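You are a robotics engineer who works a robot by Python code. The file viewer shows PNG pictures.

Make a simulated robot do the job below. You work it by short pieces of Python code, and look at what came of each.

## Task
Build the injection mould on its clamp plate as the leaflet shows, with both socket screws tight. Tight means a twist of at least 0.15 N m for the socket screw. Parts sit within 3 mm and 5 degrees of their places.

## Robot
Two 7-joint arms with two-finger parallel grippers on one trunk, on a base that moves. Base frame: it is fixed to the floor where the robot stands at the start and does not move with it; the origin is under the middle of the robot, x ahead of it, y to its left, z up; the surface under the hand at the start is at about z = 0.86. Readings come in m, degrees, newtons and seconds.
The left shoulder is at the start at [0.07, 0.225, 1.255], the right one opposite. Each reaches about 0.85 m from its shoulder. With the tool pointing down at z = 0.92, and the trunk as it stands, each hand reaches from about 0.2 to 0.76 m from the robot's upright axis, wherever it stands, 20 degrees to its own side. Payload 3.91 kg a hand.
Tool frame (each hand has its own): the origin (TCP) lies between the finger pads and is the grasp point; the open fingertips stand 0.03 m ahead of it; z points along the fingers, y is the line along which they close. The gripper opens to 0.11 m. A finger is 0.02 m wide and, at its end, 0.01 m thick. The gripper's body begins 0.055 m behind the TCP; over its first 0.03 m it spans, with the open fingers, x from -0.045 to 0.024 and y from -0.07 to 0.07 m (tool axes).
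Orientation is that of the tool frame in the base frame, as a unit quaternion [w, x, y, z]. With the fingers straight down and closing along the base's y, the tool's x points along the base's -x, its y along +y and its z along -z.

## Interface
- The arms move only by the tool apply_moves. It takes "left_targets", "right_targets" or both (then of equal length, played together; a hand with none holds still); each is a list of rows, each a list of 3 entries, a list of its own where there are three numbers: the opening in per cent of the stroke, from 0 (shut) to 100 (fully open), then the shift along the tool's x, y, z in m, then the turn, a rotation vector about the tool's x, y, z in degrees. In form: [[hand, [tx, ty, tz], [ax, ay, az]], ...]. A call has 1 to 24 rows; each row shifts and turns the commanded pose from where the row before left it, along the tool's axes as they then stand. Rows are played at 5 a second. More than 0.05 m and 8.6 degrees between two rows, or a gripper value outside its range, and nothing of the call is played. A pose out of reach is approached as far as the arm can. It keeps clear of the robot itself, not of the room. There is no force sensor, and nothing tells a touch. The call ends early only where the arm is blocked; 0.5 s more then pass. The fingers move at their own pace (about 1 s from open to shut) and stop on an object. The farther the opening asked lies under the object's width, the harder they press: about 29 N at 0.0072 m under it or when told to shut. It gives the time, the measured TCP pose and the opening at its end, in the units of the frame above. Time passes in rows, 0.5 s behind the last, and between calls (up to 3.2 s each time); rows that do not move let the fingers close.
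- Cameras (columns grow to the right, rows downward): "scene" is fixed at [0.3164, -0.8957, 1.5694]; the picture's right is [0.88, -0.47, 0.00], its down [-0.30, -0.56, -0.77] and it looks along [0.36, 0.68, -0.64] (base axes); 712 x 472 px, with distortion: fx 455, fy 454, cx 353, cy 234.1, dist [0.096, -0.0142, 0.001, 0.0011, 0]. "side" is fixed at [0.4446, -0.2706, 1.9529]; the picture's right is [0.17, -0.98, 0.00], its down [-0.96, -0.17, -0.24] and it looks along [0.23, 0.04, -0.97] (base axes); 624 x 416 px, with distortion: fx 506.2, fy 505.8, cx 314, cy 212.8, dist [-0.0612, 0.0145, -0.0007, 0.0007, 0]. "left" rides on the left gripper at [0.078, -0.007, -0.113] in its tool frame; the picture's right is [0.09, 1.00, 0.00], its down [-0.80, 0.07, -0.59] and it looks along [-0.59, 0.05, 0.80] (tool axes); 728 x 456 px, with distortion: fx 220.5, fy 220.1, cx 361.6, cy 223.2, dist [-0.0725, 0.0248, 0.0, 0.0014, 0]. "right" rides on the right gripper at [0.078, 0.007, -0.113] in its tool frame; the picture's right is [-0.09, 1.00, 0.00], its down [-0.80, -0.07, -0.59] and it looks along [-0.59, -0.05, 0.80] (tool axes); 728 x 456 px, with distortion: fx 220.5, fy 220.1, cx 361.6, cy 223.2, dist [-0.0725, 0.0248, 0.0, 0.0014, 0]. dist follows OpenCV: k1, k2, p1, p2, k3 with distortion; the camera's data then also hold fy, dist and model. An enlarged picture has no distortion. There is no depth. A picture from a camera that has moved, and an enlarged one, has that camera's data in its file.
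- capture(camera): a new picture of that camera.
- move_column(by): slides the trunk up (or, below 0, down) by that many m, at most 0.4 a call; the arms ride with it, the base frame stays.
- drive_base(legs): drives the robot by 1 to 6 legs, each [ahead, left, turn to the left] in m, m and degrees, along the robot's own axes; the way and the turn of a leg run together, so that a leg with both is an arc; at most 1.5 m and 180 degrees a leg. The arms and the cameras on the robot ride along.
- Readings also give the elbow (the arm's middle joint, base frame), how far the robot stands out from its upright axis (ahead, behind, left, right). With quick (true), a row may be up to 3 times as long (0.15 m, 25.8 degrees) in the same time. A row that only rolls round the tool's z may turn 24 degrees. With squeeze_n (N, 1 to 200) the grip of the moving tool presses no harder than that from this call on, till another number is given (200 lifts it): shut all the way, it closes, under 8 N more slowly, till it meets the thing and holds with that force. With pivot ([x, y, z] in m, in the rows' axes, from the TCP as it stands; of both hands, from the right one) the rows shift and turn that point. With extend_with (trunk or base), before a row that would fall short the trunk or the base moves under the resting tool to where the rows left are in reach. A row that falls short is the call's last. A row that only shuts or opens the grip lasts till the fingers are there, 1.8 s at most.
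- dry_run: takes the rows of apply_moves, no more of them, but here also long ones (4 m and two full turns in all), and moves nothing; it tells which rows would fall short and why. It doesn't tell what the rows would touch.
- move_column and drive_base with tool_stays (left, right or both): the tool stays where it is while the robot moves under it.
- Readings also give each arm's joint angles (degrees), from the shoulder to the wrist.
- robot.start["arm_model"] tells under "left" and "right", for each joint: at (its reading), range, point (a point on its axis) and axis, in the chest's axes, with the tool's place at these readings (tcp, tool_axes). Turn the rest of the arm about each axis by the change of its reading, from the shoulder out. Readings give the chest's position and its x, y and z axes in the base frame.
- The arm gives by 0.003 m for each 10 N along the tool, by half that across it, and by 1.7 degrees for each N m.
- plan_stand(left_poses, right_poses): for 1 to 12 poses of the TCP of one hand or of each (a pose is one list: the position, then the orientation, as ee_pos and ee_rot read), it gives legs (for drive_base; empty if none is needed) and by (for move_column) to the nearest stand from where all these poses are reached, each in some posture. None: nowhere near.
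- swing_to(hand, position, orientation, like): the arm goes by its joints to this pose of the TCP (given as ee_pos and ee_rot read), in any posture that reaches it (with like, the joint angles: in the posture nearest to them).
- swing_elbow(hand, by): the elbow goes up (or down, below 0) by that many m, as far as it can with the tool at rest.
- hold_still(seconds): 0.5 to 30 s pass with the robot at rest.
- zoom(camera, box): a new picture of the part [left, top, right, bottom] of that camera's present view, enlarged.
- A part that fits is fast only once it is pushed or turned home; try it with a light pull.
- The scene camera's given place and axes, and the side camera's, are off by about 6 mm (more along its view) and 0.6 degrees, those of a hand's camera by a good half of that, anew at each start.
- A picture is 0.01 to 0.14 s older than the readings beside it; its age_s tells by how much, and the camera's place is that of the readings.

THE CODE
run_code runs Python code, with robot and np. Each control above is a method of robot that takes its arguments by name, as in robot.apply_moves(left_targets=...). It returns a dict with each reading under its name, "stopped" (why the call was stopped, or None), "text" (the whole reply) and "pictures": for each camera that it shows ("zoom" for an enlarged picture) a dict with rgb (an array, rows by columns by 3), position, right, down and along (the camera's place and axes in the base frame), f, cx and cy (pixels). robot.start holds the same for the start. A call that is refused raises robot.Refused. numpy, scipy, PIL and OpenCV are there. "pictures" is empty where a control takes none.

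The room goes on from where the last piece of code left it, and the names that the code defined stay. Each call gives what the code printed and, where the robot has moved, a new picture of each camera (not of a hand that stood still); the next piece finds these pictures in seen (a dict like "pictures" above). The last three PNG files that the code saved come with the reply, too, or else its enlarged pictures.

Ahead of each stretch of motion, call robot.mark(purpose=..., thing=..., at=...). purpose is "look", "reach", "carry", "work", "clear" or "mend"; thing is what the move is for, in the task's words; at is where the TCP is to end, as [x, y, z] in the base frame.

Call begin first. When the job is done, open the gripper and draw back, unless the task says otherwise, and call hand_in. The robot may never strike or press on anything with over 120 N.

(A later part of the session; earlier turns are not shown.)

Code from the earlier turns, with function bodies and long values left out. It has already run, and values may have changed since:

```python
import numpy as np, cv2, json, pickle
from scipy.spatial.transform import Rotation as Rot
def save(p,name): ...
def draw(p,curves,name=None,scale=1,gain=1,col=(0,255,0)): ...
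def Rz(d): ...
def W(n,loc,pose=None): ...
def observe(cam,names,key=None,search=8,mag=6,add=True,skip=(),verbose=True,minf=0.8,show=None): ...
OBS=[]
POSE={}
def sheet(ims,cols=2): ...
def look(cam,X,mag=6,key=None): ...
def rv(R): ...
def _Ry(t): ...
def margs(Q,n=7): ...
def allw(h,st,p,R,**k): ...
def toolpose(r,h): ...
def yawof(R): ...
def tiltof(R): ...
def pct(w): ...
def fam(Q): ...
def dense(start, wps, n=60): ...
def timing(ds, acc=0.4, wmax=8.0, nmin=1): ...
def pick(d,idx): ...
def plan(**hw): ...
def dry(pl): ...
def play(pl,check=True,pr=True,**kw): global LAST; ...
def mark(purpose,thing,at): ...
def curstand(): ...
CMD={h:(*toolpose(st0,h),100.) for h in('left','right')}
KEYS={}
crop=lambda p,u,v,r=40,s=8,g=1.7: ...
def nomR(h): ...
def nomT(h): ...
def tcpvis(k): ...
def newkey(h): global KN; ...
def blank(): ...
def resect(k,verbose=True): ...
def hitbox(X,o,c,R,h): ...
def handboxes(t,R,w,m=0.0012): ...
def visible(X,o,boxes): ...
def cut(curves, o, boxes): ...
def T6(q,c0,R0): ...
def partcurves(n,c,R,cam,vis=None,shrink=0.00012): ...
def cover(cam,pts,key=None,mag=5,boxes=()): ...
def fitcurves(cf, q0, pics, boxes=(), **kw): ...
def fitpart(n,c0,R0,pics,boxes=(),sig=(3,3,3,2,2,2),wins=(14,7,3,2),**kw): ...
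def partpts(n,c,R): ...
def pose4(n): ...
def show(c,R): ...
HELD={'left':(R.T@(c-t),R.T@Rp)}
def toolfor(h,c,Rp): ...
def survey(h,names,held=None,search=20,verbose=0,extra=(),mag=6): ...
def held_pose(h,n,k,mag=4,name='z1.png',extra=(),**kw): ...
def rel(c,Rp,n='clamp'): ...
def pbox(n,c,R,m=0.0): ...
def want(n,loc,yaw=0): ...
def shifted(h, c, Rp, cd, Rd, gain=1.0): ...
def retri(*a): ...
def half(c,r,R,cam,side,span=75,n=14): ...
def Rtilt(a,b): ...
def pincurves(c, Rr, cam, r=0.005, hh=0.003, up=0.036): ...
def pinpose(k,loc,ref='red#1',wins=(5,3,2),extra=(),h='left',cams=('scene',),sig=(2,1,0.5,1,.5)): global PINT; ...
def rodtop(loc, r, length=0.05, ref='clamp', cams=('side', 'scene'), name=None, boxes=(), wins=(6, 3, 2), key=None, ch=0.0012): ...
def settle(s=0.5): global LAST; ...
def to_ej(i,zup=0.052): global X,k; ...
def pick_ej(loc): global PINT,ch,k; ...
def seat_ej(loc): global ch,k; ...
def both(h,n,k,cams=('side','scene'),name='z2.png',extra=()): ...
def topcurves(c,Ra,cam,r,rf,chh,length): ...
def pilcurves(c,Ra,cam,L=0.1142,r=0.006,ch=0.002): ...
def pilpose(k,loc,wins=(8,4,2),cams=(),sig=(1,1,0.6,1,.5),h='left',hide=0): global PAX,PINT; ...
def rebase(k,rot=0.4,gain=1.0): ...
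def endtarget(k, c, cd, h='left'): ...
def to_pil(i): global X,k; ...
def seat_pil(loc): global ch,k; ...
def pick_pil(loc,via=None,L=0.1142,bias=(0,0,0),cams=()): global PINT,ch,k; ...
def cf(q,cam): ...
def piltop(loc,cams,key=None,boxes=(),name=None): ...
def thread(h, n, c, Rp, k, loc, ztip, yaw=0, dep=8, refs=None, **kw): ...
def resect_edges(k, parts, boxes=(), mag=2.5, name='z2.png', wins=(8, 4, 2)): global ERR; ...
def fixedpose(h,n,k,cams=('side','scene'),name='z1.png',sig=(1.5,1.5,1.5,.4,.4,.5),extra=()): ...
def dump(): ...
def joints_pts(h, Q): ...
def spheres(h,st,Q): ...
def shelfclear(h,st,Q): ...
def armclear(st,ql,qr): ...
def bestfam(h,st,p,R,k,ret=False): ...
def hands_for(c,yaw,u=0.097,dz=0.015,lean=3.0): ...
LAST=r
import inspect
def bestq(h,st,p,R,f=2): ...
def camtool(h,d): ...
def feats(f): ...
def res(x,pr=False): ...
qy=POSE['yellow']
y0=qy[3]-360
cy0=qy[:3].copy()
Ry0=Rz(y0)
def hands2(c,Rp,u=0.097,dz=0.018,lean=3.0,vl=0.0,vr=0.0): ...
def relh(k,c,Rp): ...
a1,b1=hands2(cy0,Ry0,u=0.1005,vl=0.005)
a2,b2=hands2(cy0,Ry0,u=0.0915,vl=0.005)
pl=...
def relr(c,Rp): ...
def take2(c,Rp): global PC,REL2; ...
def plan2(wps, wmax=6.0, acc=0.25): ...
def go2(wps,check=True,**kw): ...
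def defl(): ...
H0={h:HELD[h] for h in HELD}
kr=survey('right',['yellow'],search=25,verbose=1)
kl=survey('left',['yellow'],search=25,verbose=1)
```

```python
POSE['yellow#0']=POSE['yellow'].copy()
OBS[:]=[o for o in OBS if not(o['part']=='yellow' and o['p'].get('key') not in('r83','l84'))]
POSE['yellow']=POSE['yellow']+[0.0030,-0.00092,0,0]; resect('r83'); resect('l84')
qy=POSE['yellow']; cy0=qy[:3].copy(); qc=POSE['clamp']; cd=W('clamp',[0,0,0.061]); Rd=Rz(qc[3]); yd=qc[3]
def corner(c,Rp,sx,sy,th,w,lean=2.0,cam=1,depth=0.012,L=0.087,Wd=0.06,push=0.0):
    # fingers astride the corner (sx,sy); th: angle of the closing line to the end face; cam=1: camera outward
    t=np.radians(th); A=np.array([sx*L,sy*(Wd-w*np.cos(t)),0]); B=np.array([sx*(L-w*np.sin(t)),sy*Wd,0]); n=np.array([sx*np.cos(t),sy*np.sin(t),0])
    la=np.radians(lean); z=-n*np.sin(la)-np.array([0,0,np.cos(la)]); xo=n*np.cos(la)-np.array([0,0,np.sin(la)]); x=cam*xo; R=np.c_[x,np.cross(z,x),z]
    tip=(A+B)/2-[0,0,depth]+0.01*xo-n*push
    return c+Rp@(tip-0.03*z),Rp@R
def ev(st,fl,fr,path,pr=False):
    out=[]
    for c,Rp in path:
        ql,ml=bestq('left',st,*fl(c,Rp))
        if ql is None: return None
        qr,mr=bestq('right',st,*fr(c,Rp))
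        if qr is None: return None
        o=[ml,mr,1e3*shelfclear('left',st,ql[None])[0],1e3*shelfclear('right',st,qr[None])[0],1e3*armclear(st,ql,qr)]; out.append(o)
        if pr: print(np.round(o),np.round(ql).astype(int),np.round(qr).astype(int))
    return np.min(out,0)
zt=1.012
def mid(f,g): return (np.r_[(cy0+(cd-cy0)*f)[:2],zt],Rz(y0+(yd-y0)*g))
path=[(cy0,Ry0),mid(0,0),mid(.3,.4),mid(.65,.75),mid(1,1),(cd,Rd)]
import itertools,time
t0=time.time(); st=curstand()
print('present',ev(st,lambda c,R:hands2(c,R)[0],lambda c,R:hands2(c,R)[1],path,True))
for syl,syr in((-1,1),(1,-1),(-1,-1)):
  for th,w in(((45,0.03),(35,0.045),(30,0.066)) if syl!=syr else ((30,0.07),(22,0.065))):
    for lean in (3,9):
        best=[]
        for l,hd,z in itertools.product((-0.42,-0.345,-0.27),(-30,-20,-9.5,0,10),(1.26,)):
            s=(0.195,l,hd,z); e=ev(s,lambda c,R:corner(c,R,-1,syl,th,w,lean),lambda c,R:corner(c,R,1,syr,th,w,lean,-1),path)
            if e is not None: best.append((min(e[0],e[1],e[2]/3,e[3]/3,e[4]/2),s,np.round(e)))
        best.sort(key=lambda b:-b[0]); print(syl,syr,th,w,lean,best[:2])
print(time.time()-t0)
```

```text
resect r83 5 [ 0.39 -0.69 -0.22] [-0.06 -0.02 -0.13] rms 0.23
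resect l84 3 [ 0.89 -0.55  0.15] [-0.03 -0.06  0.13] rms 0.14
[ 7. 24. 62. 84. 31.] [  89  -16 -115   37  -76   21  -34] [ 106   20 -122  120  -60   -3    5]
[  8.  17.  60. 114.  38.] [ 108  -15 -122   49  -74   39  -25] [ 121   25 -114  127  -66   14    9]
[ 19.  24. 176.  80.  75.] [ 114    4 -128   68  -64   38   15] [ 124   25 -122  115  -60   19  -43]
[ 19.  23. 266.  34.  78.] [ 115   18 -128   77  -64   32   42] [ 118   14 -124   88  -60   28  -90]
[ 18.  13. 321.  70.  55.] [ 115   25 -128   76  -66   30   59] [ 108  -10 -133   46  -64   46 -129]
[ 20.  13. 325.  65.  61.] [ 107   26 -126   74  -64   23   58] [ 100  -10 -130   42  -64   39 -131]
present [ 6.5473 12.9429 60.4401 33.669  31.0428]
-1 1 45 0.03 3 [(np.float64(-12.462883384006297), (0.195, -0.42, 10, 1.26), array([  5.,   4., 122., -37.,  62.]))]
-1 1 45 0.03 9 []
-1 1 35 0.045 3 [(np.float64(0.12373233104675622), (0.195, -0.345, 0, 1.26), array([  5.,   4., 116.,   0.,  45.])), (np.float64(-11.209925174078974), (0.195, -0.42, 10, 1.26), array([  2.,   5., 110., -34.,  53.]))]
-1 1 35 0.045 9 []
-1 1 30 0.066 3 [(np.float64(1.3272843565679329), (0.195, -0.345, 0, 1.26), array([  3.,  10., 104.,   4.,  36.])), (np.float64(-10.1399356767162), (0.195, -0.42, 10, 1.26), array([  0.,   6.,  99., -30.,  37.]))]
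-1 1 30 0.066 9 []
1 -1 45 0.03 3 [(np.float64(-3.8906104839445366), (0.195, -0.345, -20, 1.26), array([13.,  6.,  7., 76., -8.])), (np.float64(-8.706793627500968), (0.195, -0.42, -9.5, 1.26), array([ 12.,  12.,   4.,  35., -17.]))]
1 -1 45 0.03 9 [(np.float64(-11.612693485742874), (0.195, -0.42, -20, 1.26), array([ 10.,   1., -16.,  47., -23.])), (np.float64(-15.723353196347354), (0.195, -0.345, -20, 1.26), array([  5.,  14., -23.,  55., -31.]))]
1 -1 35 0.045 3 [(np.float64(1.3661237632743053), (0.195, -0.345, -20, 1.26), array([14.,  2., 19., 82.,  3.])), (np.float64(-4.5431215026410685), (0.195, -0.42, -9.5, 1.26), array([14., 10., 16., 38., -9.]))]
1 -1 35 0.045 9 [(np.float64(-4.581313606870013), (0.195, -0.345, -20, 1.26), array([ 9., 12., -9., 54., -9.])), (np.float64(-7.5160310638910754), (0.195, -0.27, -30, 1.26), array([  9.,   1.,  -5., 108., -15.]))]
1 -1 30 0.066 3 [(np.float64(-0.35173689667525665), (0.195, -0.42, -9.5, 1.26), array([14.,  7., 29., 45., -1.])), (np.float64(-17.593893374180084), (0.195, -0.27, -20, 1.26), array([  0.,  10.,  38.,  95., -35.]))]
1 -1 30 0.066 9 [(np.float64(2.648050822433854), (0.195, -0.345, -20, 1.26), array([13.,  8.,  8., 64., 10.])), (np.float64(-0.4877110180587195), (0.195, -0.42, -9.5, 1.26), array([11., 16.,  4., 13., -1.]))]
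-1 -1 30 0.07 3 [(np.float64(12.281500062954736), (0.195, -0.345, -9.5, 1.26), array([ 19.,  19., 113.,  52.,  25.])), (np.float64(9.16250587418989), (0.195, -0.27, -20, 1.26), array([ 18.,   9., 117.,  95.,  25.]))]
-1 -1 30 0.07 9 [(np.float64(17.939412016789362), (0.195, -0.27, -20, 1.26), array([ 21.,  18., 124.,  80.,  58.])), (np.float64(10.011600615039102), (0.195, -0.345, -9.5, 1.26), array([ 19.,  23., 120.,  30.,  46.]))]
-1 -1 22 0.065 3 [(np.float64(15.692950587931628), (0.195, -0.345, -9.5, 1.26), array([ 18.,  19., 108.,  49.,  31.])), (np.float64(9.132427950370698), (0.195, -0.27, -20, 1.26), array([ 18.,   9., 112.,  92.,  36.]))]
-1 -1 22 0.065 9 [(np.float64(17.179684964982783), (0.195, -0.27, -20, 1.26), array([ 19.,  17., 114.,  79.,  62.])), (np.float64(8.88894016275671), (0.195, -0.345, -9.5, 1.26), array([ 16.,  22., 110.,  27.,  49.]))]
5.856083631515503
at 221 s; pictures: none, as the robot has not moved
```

```python
TH2=28; W2=0.068
def pair(c,Rp,du=0.0,depth=0.0125,lean=4.0,th=TH2,w=W2):
    a=corner(c,Rp,-1,-1,th,w,lean,1,depth); b=corner(c,Rp,1,-1,th,w,lean,-1,depth)
    return (a[0]-Rp[:,0]*du,a[1]),(b[0]+Rp[:,0]*du,b[1])
st=curstand(); print(ev(st,lambda c,R:pair(c,R)[0],lambda c,R:pair(c,R)[1],path,True))
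rebase('l84',rot=0.3); rebase('r83',rot=0.3)
a,b=pair(cy0,Ry0,du=0.005,depth=-0.009)
mark('mend','yellow plate',pair(cy0,Ry0)[0][0])
pl=plan(left=[dict(p=CMD['left'][0]+[0,0,0.009]-Ry0[:,0]*0.002,v=0.015,b=0.005),dict(p=a[0],R=a[1],g=pct(0.075))],right=[dict(p=CMD['right'][0]+[0,0,0.011]+Ry0[:,0]*0.005,v=0.015,b=0.005),dict(p=b[0],R=b[1],g=pct(0.075))])
play(pl); settle()
kl=survey('left',['yellow'],search=20,verbose=1); kr=survey('right',['yellow'],search=20,verbose=1)
for h,k,tg in(('left',kl,a),('right',kr,b)):
    t,R=tcpvis(k); print(h,'off target (plate axes)',np.round(Ry0.T@(t-tg[0])*1e3,2),np.round(np.degrees(Ry0.T@rv(R@tg[1].T)),2))
observe('scene',['yellow'],search=12,add=False); observe('side',['yellow'],search=12,add=False); blank()
```

```text
[ 18.  24. 113.  70.  29.] [  97   -5 -121   61  -64   25    7] [ 106   11 -122  113  -60    1   36]
[ 19.  24. 114. 113.  35.] [ 113   -4 -124   68  -64   38   12] [ 127   13 -119  120  -58   19   41]
[ 22.  26. 212.  94.  56.] [ 116   13 -124   83  -62   31   48] [ 125   17 -121  115  -58   18   -7]
[ 21.  24. 278.  57.  62.] [ 118   24 -126   90  -62   26   77] [ 120   12 -123   95  -58   24  -54]
[ 20.  21. 315.  57.  46.] [ 117   29 -127   88  -64   24   95] [ 112   -2 -125   64  -62   35  -92]
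[ 22.  21. 317.  48.  52.] [ 109   30 -124   86  -62   17   94] [ 103   -2 -123   61  -62   28  -94]
[ 18.3986  20.8926 113.132   47.8037  29.2837]
vis-cmd [ 1.01 -0.28  1.98] [-0.22  0.11  0.04]
vis-cmd [-1.08  1.83 -0.14] [0.04 0.09 0.04]
7 rows left p [ 652.  -560.6  939.5] yaw -168.86 tilt [-3.95 -0.73] w 74.7 | meas-cmd [1.1 0.1 0. ] [0.04 0.03 0.14] q [96, -3, -115, 60, -70, 22, 3]
right p [ 486.4 -509.4  939.6] yaw 135.04 tilt [ 2.94 -3.08] w 76.1 | meas-cmd [1.3 0.6 0.1] [-0.25 -0.11  0.04] q [104, 14, -115, 115, -68, 0, 36]
t 223.9 base [0.1428, -0.3673, -17.8] chest [0.1483, -0.3729, 1.2616] stopped None
left yellow 2 off [1.1  1.34] d 12.97 0.18 1.00 
left yellow 4 off [1.09 1.48] d 8.95 0.09 1.00 
left yellow 6 off [1.02 1.56] d 6.57 0.07 0.95 
left yellow 8 off [1.09 1.47] d 6.61 0.08 1.00 
resect l85 4 [-0.98 -0.86  0.13] [-0.09  0.01  0.14] rms 0.17
right yellow 1 off [1.02 0.42] d 12.94 0.17 1.00 
right yellow 3 off [ 0.7  -0.25] d 12.93 0.16 1.00 
right yellow 5 off [0.87 0.15] d 9.06 0.13 1.00 
right yellow 7 off [0.66 0.39] d 6.55 0.13 1.00 
right yellow 8 off [-0.03  0.43] d 6.59 0.27 0.81 
right yellow 9 off [0.54 0.2 ] d 6.56 0.13 0.98 
resect r86 6 [-0.55 -0.5   1.21] [ 0.05 -0.   -0.1 ] rms 0.24
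left off target (plate axes) [-1.13 -0.2  -0.85] [ 0.08 -0.16  0.09]
right off target (plate axes) [-0.97  1.13  0.36] [0.23 0.13 0.09]
scene yellow 0 off [-0.05 -0.01] d 12.87 0.18 1.00 
side yellow 0 off [-0.04  0.06] d 12.91 0.16 1.00 
side yellow 6 off [-0.02  0.03] d 6.61 0.11 1.00 
side yellow 8 off [0.   0.01] d 6.58 0.09 1.00
at 224 s; pictures: scene, right, left, side, z1.png
```

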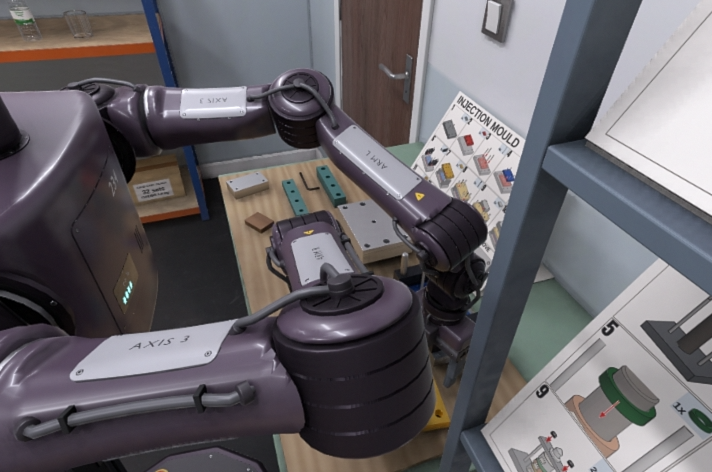

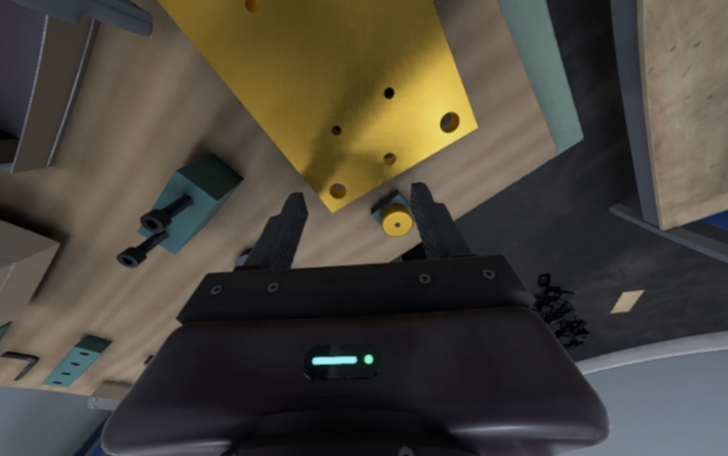

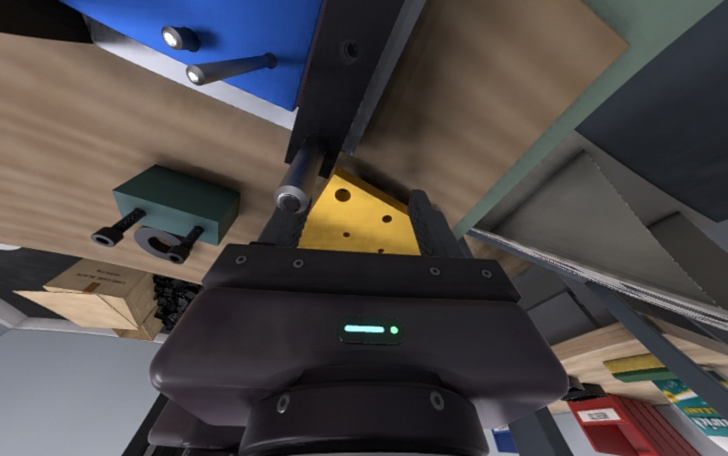

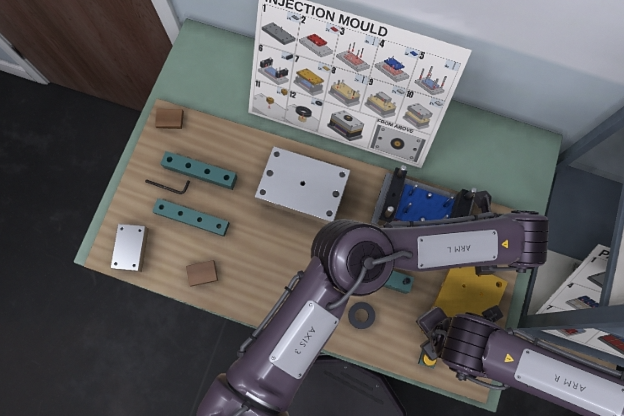

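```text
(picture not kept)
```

```python
rebase(kl,rot=0.3); rebase(kr,rot=0.3)
a1,b1=pair(cy0,Ry0,du=0.0035); a2,b2=pair(cy0,Ry0,du=-0.010)
print('pillar top in left tool',np.round(a1[1].T@(W('clamp',[0.073,-0.045,0.0962])-a1[0])*1e3,1))
def setg(pl,h,steps):
    g=CMD[h][2]; out=[]
    for i,(p,R,_) in enumerate(pl[h]):
        g=steps.get(i,g); out.append((p,R,g))
    pl[h]=out
def cat(a,b): return {h:a[h]+b[h] for h in a}
pl1=plan(left=[dict(p=a1[0],R=a1[1],v=0.010)],right=[dict(p=b1[0],R=b1[1],v=0.010)]); n1=len(pl1['left'])
pl2={h:[(s[0]+(e[0]-s[0])*f,s[1],0) for f in (0.12,0.3,0.55,0.8,1.0)] for h,s,e in(('left',a1,a2),('right',b1,b2))}
pl=cat(pl1,pl2)
for h in pl: setg(pl,h,{n1-1:pct(0.0695),n1+3:pct(0.0635)})
print(n1,[np.round((p[0]-a1[0])*1e3,1) for p in pl['left']])
mark('mend','yellow plate',a2[0])
play(pl); settle(); take2(cy0,Ry0); defl()
kl=survey('left',['yellow'],search=25,verbose=1); kr=survey('right',['yellow'],search=25,verbose=1)
def contacts(c,Rp,ks):
    for h,k in ks.items():
        t,R=tcpvis(k); w=LAST[h+'_grip_width']; sx=-0.01 if h=='left' else 0.01
        print(h,'w %.1f'%(w*1e3),[np.round(Rp.T@(t+R@[sx,s*w/2,0.03]-c)*1e3,1) for s in(-1,1)])
contacts(cy0,Ry0,dict(left=kl,right=kr))
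observe('scene',['yellow'],search=12,add=False); observe('side',['yellow'],search=12,add=False)
save(sheet([draw(look('left',cy0+Ry0@[-0.08,-0.035,-0.008],3,kl),[],gain=1.5),draw(look('right',cy0+Ry0@[0.08,-0.035,0],3,kr),[],gain=1.5)]),'z1.png')
```

```text
vis-cmd [ 1.14 -0.14 -0.85] [-0.03  0.18  0.09]
vis-cmd [ 0.6  -1.36  0.36] [-0.25 -0.06  0.09]
pillar top in left tool [ 42.9 -28.1 -74.4]
3 [array([ 1.7, -0.4, 13.8]), array([ 0.8, -0.2,  6.4]), array([0., 0., 0.]), array([-1.5,  0.5,  0. ]), array([-3.9,  1.2,  0. ]), array([-7.1,  2.2,  0. ]), array([-10.3,   3.2,   0. ]), array([-12.9,   3.9,   0. ])]
8 rows left p [ 644.6 -556.9  919.2] yaw -167.62 tilt [-2.04 -1.37] w 67.8 | meas-cmd [ 8.1 -0.6  1.2] [-0.54 -1.86  1.44] q [94, -1, -115, 64, -68, 16, 7]
right p [ 491.8 -510.5  918.9] yaw 134.73 tilt [ 1.07 -2.19] w 67.1 | meas-cmd [-7.6  3.8  0.9] [ 0.65  1.74 -0.31] q [101, 13, -117, 111, -66, 0, 33]
t 226.5 base [0.1428, -0.3673, -17.8] chest [0.1482, -0.3729, 1.2616] stopped None
left give (plate axes) [-7.89 -1.77  1.32] [-0.22  2.1   1.43]
right give (plate axes) [ 8.35 -1.57  0.92] [-0.11 -1.86 -0.31]
left yellow 2 off [-1.18  2.17] d 13.12 0.21 0.97 
left yellow 4 off [-1.12  1.6 ] d 9.07 0.07 1.00 
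left yellow 8 off [-1.3   1.87] d 6.68 0.09 1.00 
resect l87 3 [ 0.38 -1.4  -0.76] [-0.16 -0.05  0.11] rms 1.21
right yellow 1 off [-0.34  1.64] d 13.02 0.18 1.00 
right yellow 3 off [-0.92  1.7 ] d 12.98 0.12 1.00 
right yellow 5 off [-0.6   1.73] d 9.10 0.17 1.00 
right yellow 7 off [-0.52  1.95] d 6.64 0.13 1.00 
right yellow 9 off [-0.8   2.11] d 6.66 0.16 0.97 
resect r88 5 [ 0.56 -1.98  0.15] [-0.04  0.01 -0.36] rms 0.63
left w 67.8 [array([-54.7, -60.5, -12.1]), array([-88.1,  -1.5, -10.9])]
right w 67.2 [array([ 54. , -59.5, -13.1]), array([ 86.1,  -0.4, -12. ])]
scene yellow 0 off [0.79 1.26] d 12.86 0.17 0.92 
side yellow 0 off [0.44 0.47] d 12.93 0.16 1.00 
side yellow 6 off [0.15 0.43] d 6.63 0.16 0.95 
side yellow 8 off [-0.04  0.53] d 6.62 0.17 1.00
at 227 s; pictures: scene, right, left, side, z1.png
```

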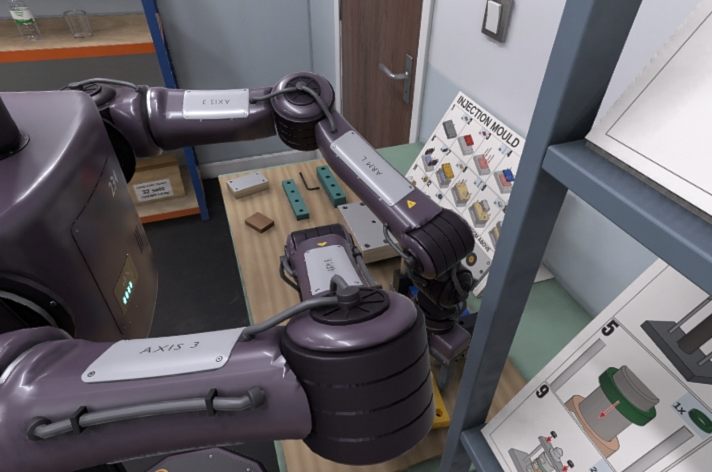

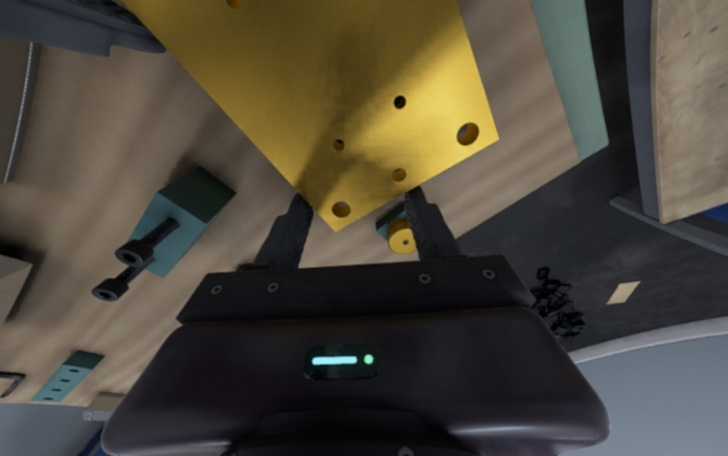

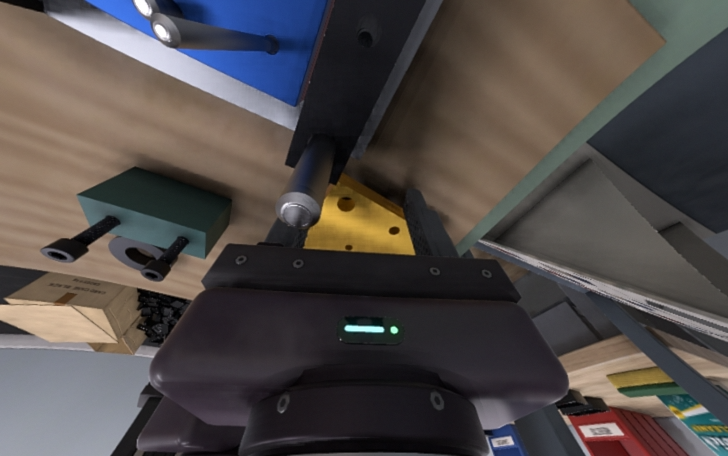

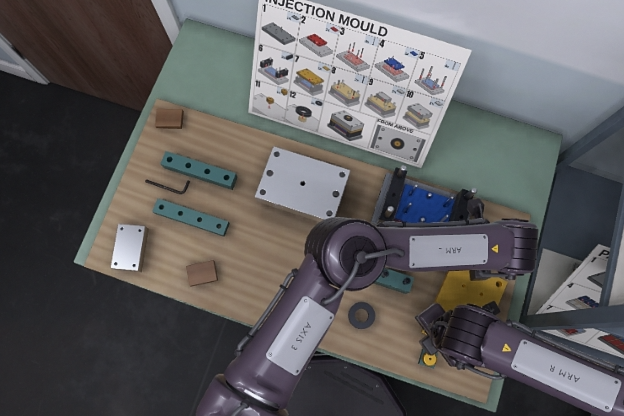

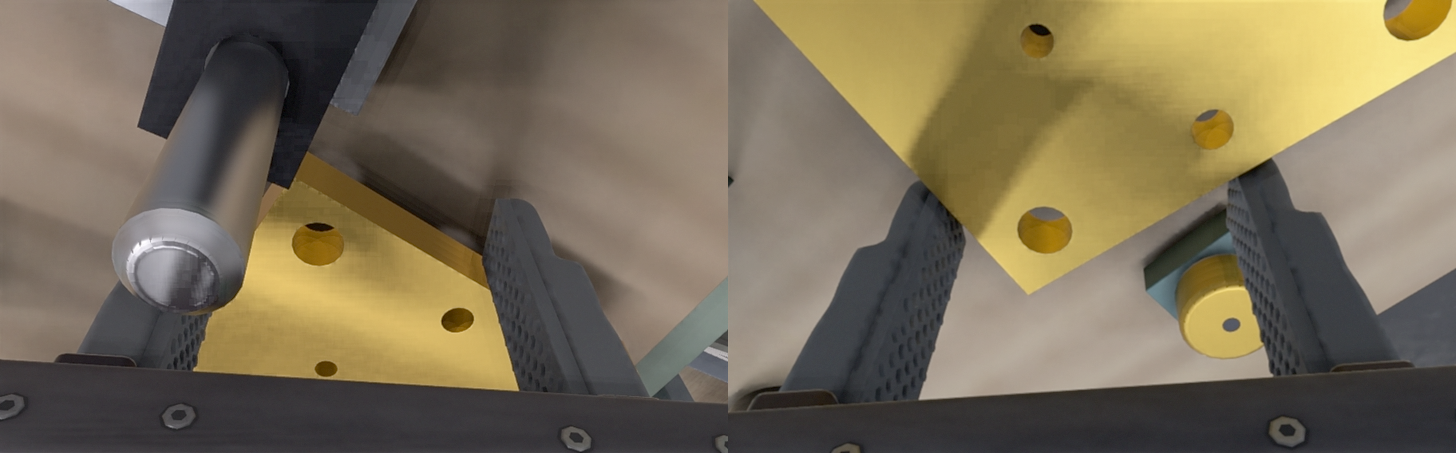

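```python
for h,k in (('left',kl),('right',kr)):
    t,R=tcpvis(k); HELD[h]=(R.T@(cy0-t),R.T@Rz(qy[3]))
pil=(W('clamp',[0.073,-0.045,0.048]),np.eye(3),np.array([0.0075,0.0075,0.049])); spb=pbox('spB#2',*pose4('spB#2'))
def otherbox(h):
    o='left' if h=='right' else 'right'; return handboxes(*toolpose(LAST,o),LAST[o+'_grip_width'],m=0.003)
c,Rp=held_pose('right','yellow',kr,name=None,extra=otherbox('right')); c,Rp=held_pose('left','yellow',kl,name=None,sig=(2,2,2,1,1,1),extra=[pil,spb]); H0={h:HELD[h] for h in HELD}
mark('carry','yellow plate',CMD['left'][0]+[0,0,0.007])
go2([dict(p=cy0+[0,0,0.007],v=0.003)]); settle(); defl()
kl=newkey('left'); kr=newkey('right')
c,Rp=held_pose('right','yellow',kr,name='z1.png',extra=otherbox('right')); c2,Rp2=held_pose('left','yellow',kl,name='z2.png',sig=(2,2,2,1,1,1),extra=[pil,spb])
for h in('left','right'): print(h,'slip',np.round((HELD[h][0]-H0[h][0])*1e3,2),np.round(np.degrees(rv(HELD[h][1]@H0[h][1].T)),2))
```

```text
fit [ 0.08  0.12  0.57 -0.35 -0.36  0.1 ] sd [0.01 0.01 0.02 0.02 0.02 0.01] inl [(14, 331), (10, 331), (3, 331), (33, 331), (58, 331), (81, 331), (32, 331), (64, 331), (56, 331)]
held [ 557.63 -569.28  901.82] yaw 163.09 tilt [-0.36  0.35] in tool [86.24 -7.07 19.74]
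fit [ 0.7   0.05  0.09 -0.12 -0.63  0.31] sd [0.06 0.07 0.08 0.1  0.07 0.05] inl [(95, 95)]
held [ 558.26 -569.35  901.34] yaw 163.31 tilt [-0.63  0.12] in tool [-87.09  -7.82  21.12]
3 rows left p [ 644.6 -556.1  925.8] yaw -167.50 tilt [-1.92 -1.36] w 67.7 | meas-cmd [8.1 0.2 0.8] [-0.52 -1.97  1.55] q [95, 0, -114, 65, -69, 16, 7]
right p [ 490.4 -512.5  921.7] yaw 134.73 tilt [ 1.1  -1.82] w 67.2 | meas-cmd [-9.   1.8 -3.3] [ 1.01  1.72 -0.3 ] q [102, 14, -116, 112, -66, 0, 33]
t 228.1 base [0.1429, -0.3672, -17.8] chest [0.1494, -0.3722, 1.2616] stopped None
left give (plate axes) [-7.72 -2.65  1.02] [-0.08  2.04  1.55]
right give (plate axes) [ 9.17  0.87 -3.28] [-0.47 -1.94 -0.3 ]
fit [-0.05  0.16  0.79 -0.41 -0.43  0.09] sd [0.01 0.01 0.02 0.03 0.02 0.01] inl [(14, 331), (10, 331), (3, 331), (27, 331), (46, 331), (72, 331), (31, 331), (65, 331), (60, 331)]
held [ 557.96 -569.11  905.95] yaw 163.50 tilt [-1.07  0.52] in tool [86.13 -7.14 18.95]
fit [-0.2  -0.12 -0.94 -0.02 -0.64  0.1 ] sd [0.06 0.07 0.08 0.1  0.07 0.05] inl [(95, 96)]
held [ 557.14 -568.99  905.77] yaw 163.40 tilt [-1.21  0.04] in tool [-87.27  -7.77  22.07]
left slip [-0.18  0.06  0.95] [-0.17  0.62 -0.09]
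right slip [-0.11 -0.07 -0.8 ] [ 0.02  0.6  -0.08]
at 229 s; pictures: scene, right, left, side, z2.png
```

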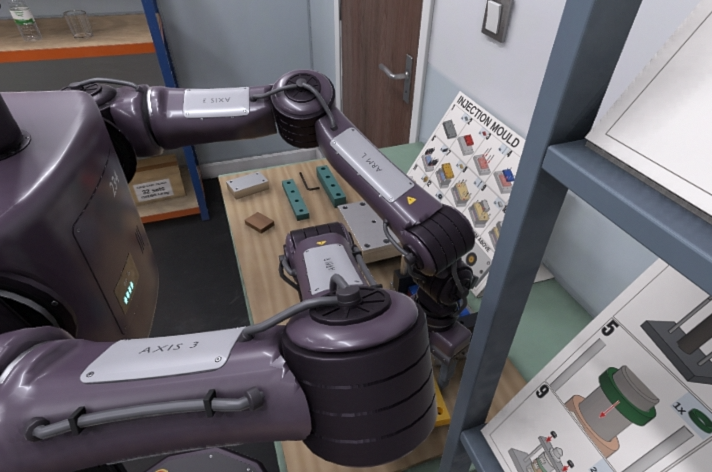

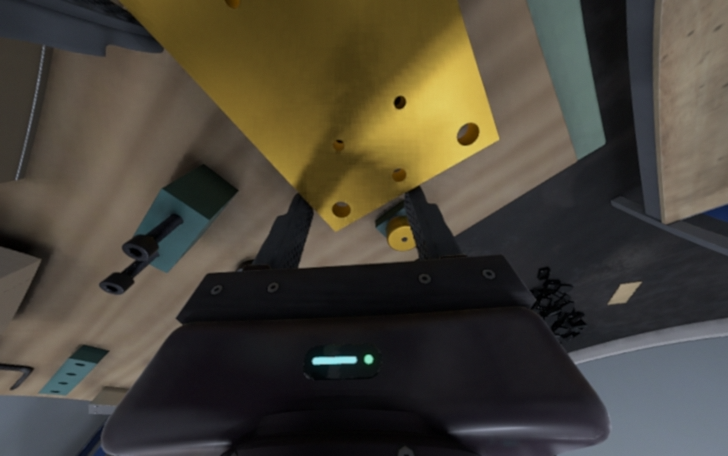

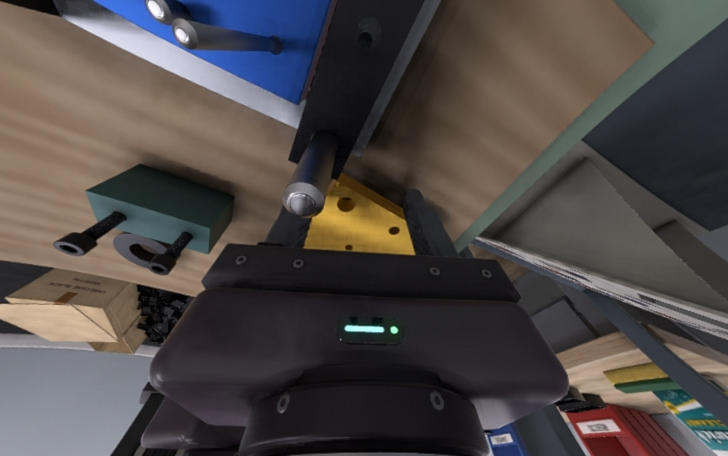

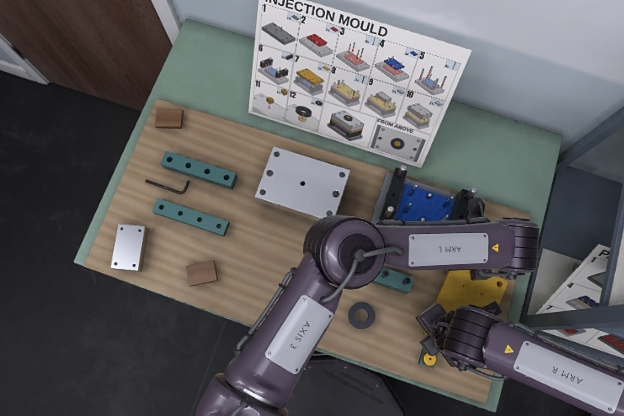

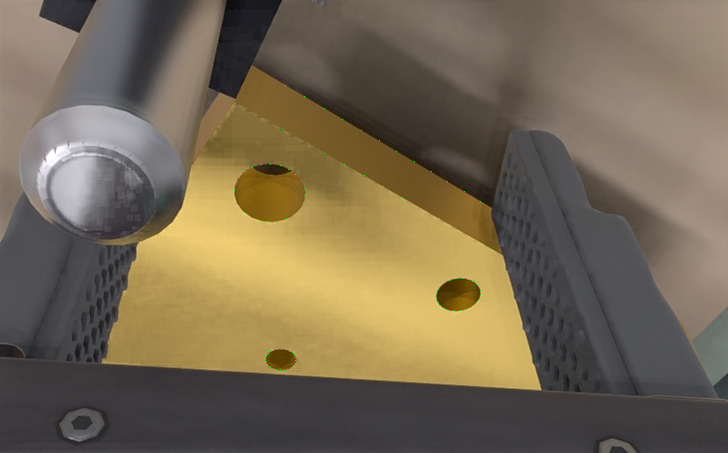

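```python
zt=1.036
def wp(f,g,z=zt,**k): return dict(p=np.r_[(cy0+(cd-cy0)*f)[:2],z],R=Rz(y0+(yd-y0)*g),**k)
# level the plate: the right hand goes 3 mm higher
lev=Rot.from_rotvec(Ry0@np.radians([0,-1.0,0])).as_matrix(); PCs=PC; take2(np.array([0.5576,-0.5691,0.9059]),lev.T@Rz(163.45)); print(show(*PC))
wps=[dict(p=np.r_[PC[0][:2],zt],R=Rz(163.45),v=0.025,b=0.03),wp(.3,.42,v=0.03,b=0.04),wp(.7,.82,v=0.03,b=0.04),wp(1,1,v=0.03,b=0.012),wp(1,1,z=1.018,v=0.012)]
pl,end,pp=plan2(wps); print(len(pp),dry(pl)); st=curstand()
for i in range(0,len(pp),2):
    o=[]
    for h in('left','right'):
        Q=allw(h,st,*pl[h][i][:2]); Q=Q[fam(Q)==2]; m=margs(Q,6); sc=shelfclear(h,st,Q)*1e3; o+= [m.max(),sc[m.argmax()],sc.min()]
    print(i,np.round(pp[i][0]*1e3),round(np.degrees(np.arctan2(pp[i][1][1,0],pp[i][1][0,0]))),np.round(o))
```

```text
[ 557.6 -569.1  905.9] yaw 163.45 tilt [-0.96  0.29]
26 every row is in reach
0 [ 558. -569.  916.] 163 [ 20. 116. 115.  24.  74.  65.]
2 [ 558. -569.  961.] 163 [ 20. 116. 114.  25.  90.  68.]
4 [ 558. -569. 1009.] 163 [ 20. 116. 112.  26. 107.  76.]
6 [ 567. -563. 1032.] 168 [ 22. 130. 125.  26. 117.  79.]
8 [ 579. -556. 1036.] 179 [ 22. 156. 152.  26. 114.  80.]
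10 [ 595. -547. 1036.] -169 [ 22. 183. 180.  26. 109.  76.]
12 [ 613. -537. 1036.] -158 [ 22. 208. 206.  26. 100.  70.]
14 [ 633. -525. 1036.] -146 [ 22. 232. 230.  25.  90.  59.]
16 [ 655. -512. 1036.] -135 [ 22. 253. 252.  24.  78.  48.]
18 [ 676. -500. 1036.] -123 [ 21. 270. 270.  24.  67.  39.]
20 [ 705. -483. 1036.] -112 [ 20. 288. 288.  23.  60.  30.]
22 [ 736. -465. 1036.] -102 [ 20. 304. 304.  21.  66.  43.]
24 [ 747. -458. 1027.] -99 [ 20. 309. 309.  18.  68.  48.]
at 229 s; pictures: scene, side
```

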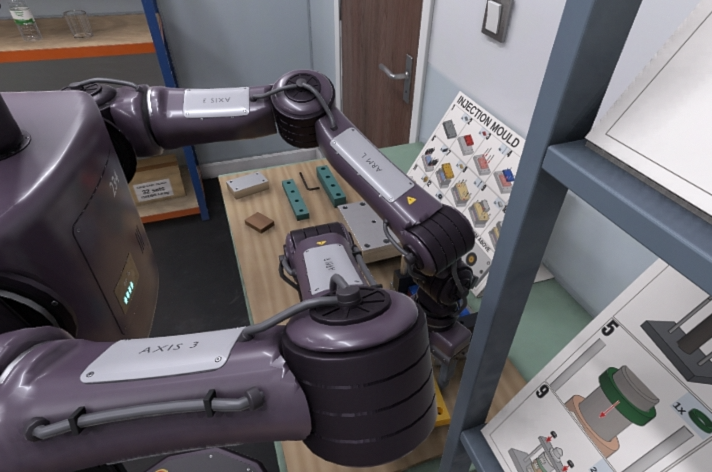

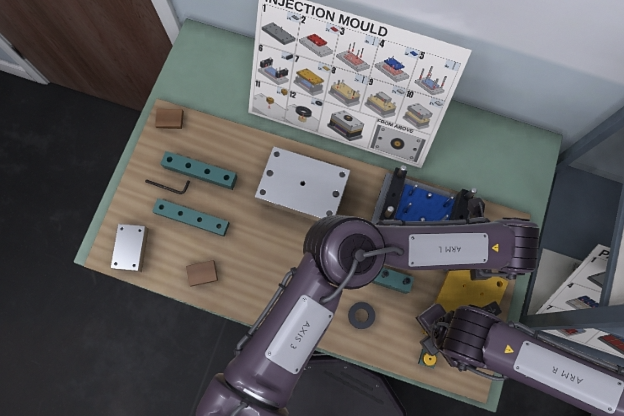

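```python
H0={h:HELD[h] for h in HELD}
go2([dict(g=-0.004,v=0.003)]); settle(); defl()
kl=newkey('left'); kr=newkey('right')
c,Rp=held_pose('right','yellow',kr,name=None,extra=otherbox('right')); c2,Rp2=held_pose('left','yellow',kl,name=None,sig=(2,2,2,1,1,1),extra=[pil,spb])
def slip():
    for h in('left','right'):
        A=np.array([0.087 if h=='right' else -0.087,0,-0.012]); print(h,'slip at the pad',np.round(((HELD[h][0]+HELD[h][1]@A)-(H0[h][0]+H0[h][1]@A))*1e3,2),np.round(np.degrees(rv(HELD[h][1]@H0[h][1].T)),2))
slip(); blank()
```

```text
2 rows left p [ 644.5 -556.6  925.7] yaw -168.06 tilt [-2.66 -0.97] w 67.0 | meas-cmd [4.1 0.8 0.7] [-0.15 -1.25  0.96] q [95, -1, -114, 64, -69, 17, 6]
right p [ 490.7 -511.5  922.4] yaw 134.58 tilt [ 1.58 -2.15] w 66.5 | meas-cmd [-4.9  1.7 -2.5] [ 0.69  1.23 -0.44] q [102, 14, -116, 112, -66, 0, 34]
t 229.4 base [0.1428, -0.3673, -17.8] chest [0.1494, -0.3724, 1.2616] stopped None
left give (plate axes) [-4.21 -2.1   0.88] [-0.23  1.24  0.96]
right give (plate axes) [ 4.83 -0.36 -2.32] [-0.29 -1.26 -0.3 ]
fit [ 0.24 -0.54 -1.68  1.12  0.43  0.19] sd [0.01 0.01 0.02 0.03 0.02 0.01] inl [(15, 328), (11, 328), (7, 328), (29, 328), (51, 328), (79, 328), (32, 328), (62, 328), (48, 328)]
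held [ 558.74 -568.51  906.88] yaw 163.65 tilt [-1.27 -0.45] in tool [86.6  -6.93 20.65]
fit [-0.68 -0.87 -1.29  0.49 -0.77  0.5 ] sd [0.07 0.07 0.08 0.09 0.07 0.05] inl [(95, 95)]
held [ 556.32 -568.18  905.93] yaw 163.37 tilt [-1.3  -0.81] in tool [-88.05  -7.07  23.4 ]
left slip at the pad [-0.3  -0.02  0.39] [ 0.29  0.86 -0.5 ]
right slip at the pad [0.39 0.34 0.6 ] [ 0.5  -1.1  -0.17]
at 230 s; pictures: scene, side, z1.png
```

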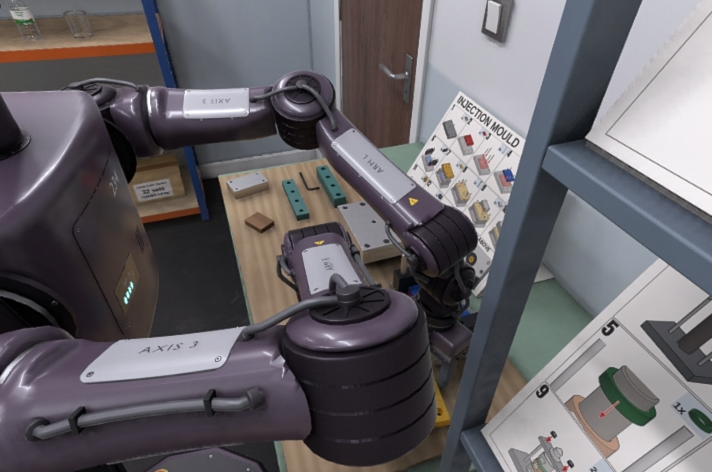

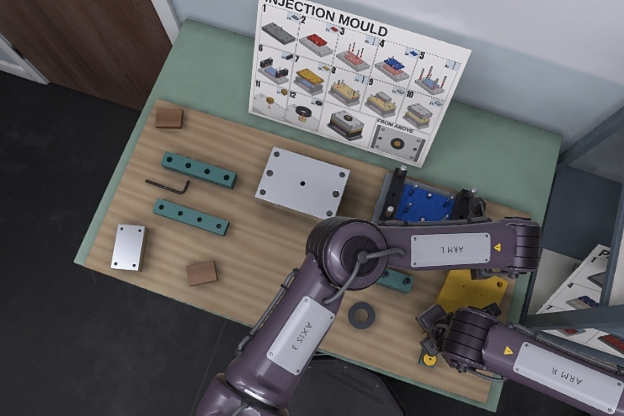

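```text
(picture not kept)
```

```python
g=0.004
wps=[dict(p=PC[0]+[0,0,0.003],g=g,v=0.004),dict(p=np.r_[PC[0][:2],zt],R=Rz(163.45),v=0.032,b=0.03),wp(.3,.42,v=0.034,b=0.04),wp(.7,.82,v=0.034,b=0.04),wp(1,1,v=0.034,b=0.012),wp(1,1,z=1.019,v=0.012)]
for wm in (6,6.5,7,7.5):
    pl,end,pp=plan2(wps,wmax=wm)
    if len(pp)<=24: break
print(wm,len(pp)); assert len(pp)<=24
mark('carry','yellow plate',pair(cd,Rd)[0][0])
play(pl); take2(*end); settle(); defl()
kl=newkey('left'); kr=newkey('right')
c,Rp=held_pose('right','yellow',kr,name='z1.png',extra=otherbox('right')); c2,Rp2=held_pose('left','yellow',kl,name='z2.png',sig=(2,2,2,1,1,1)); slip(); rel(c,Rp); rel(c2,Rp2)
```

```text
6.5 24
24 rows left p [ 724.1 -370.8 1031.9] yaw -69.54 tilt [ 1.08 -3.26] w 66.1 | meas-cmd [ 0.9 10.5 -4.9] [1.48 0.16 1.59] q [112, 32, -116, 87, -74, 19, 92]
right p [ 701.5 -529.7 1035.3] yaw -128.29 tilt [1.6 0.9] w 66.0 | meas-cmd [ 1.  -6.8 -4. ] [-1.26  0.69 -1.19] q [118, -7, -133, 66, -55, 42, -83]
t 235.0 base [0.1428, -0.3673, -17.8] chest [0.1506, -0.3707, 1.2597] stopped None
left give (plate axes) [-10.53  -0.95  -4.62] [-0.38  1.44  1.5 ]
right give (plate axes) [ 6.6   1.85 -3.72] [-0.49 -1.35 -1.19]
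fit [-0.77  0.48 -2.05 -0.92  0.68  1.08] sd [0.01 0.01 0.03 0.02 0.03 0.01] inl [(12, 332), (11, 332), (4, 332), (30, 332), (60, 332), (81, 332), (33, 332), (75, 332), (62, 332)]
held [ 749.79 -454.75 1015.84] yaw -98.23 tilt [1.52 0.98] in tool [86.44 -7.86 22.68]
fit [ 0.16  0.25  1.46 -1.22  0.67 -0.21] sd [0.07 0.05 0.09 0.07 0.09 0.05] inl [(103, 105)]
held [ 748.35 -455.67 1016.71] yaw -98.48 tilt [1.85 0.82] in tool [-87.96  -6.84  21.94]
left slip at the pad [-0.45  0.27  0.91] [ 1.36 -0.04 -0.34]
right slip at the pad [0.86 0.87 1.12] [ 0.48 -2.23 -1.26]
rel to clamp [ -3.79   2.55 122.79] yaw 0.46 tilt [-1.2   1.36]
rel to clamp [ -2.67   1.26 123.67] yaw 0.21 tilt [-1.09  1.7 ]
at 235 s; pictures: scene, right, left, side, z2.png
```

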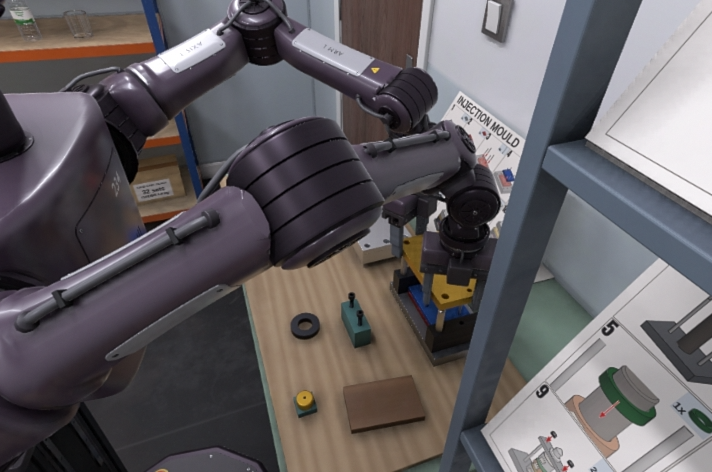

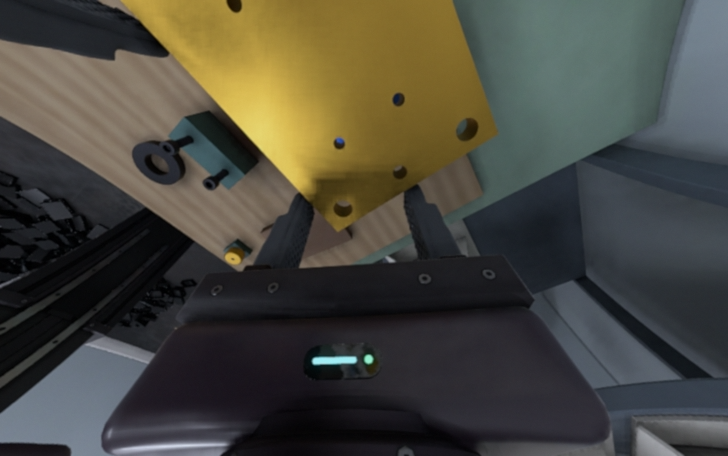

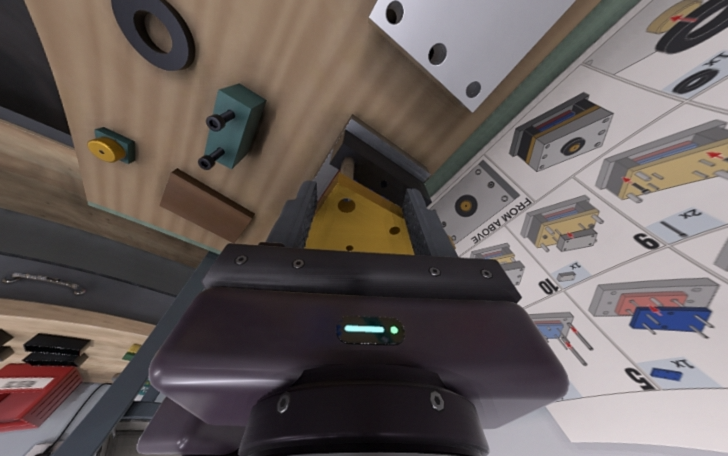

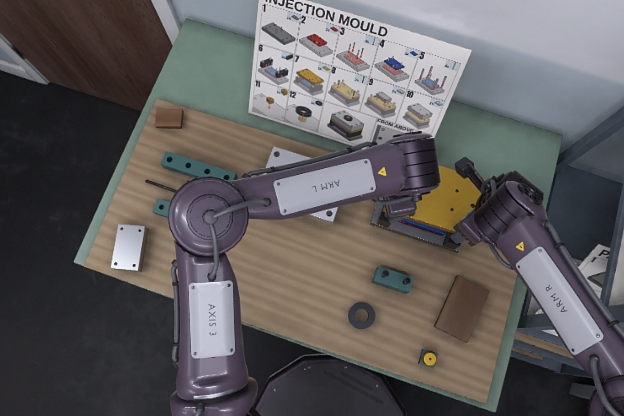

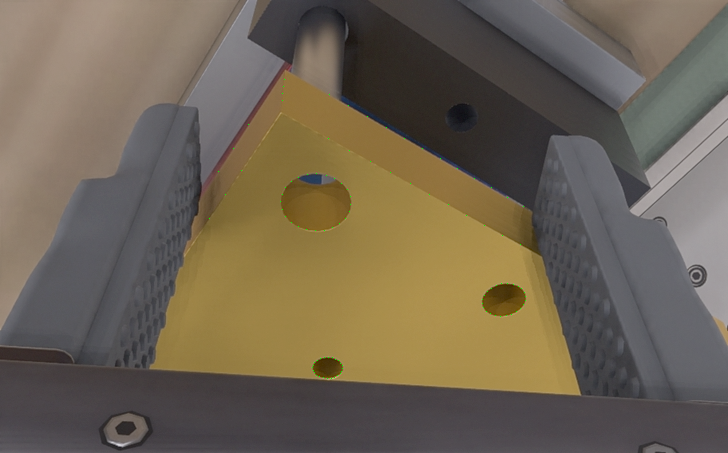

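```python
def hb2():
    B_=[]
    for h in('left','right'):
        t,R=toolpose(LAST,h); B_+=handboxes(t,R,LAST[h+'_grip_width'],m=0.003)+[(t+R@[0,0,-0.16],R,np.array([0.05,0.05,0.05])),(t+R@[0.07,0,-0.125],R,np.array([0.03,0.02,0.025]))]
    return B_
def plate2(n,c,Rp,name='z1.png',wins=(8,4,2),cams=('side','scene'),extra=()):
    hb=hb2()+list(extra); pics=sum([cover(cm,partpts(n,c,Rp),None,6,hb) for cm in cams],[])
    c3,R3=fitpart(n,c,Rp,pics,hb,wins=wins,name=name,sig=(2,2,2,.6,.6,.6)); rel(c3,R3); return c3,R3
cm_,Rm=(c+c2)/2,Rot.from_matrix([Rp,Rp2]).mean().as_matrix()
c3,R3=plate2('yellow',cm_,Rm)
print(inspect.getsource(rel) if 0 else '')
```

```text
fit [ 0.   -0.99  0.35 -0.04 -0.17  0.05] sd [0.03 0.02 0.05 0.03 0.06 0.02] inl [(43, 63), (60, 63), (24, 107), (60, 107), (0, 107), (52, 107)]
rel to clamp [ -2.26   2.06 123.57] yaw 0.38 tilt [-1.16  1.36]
at 235 s; pictures: z1.png
```

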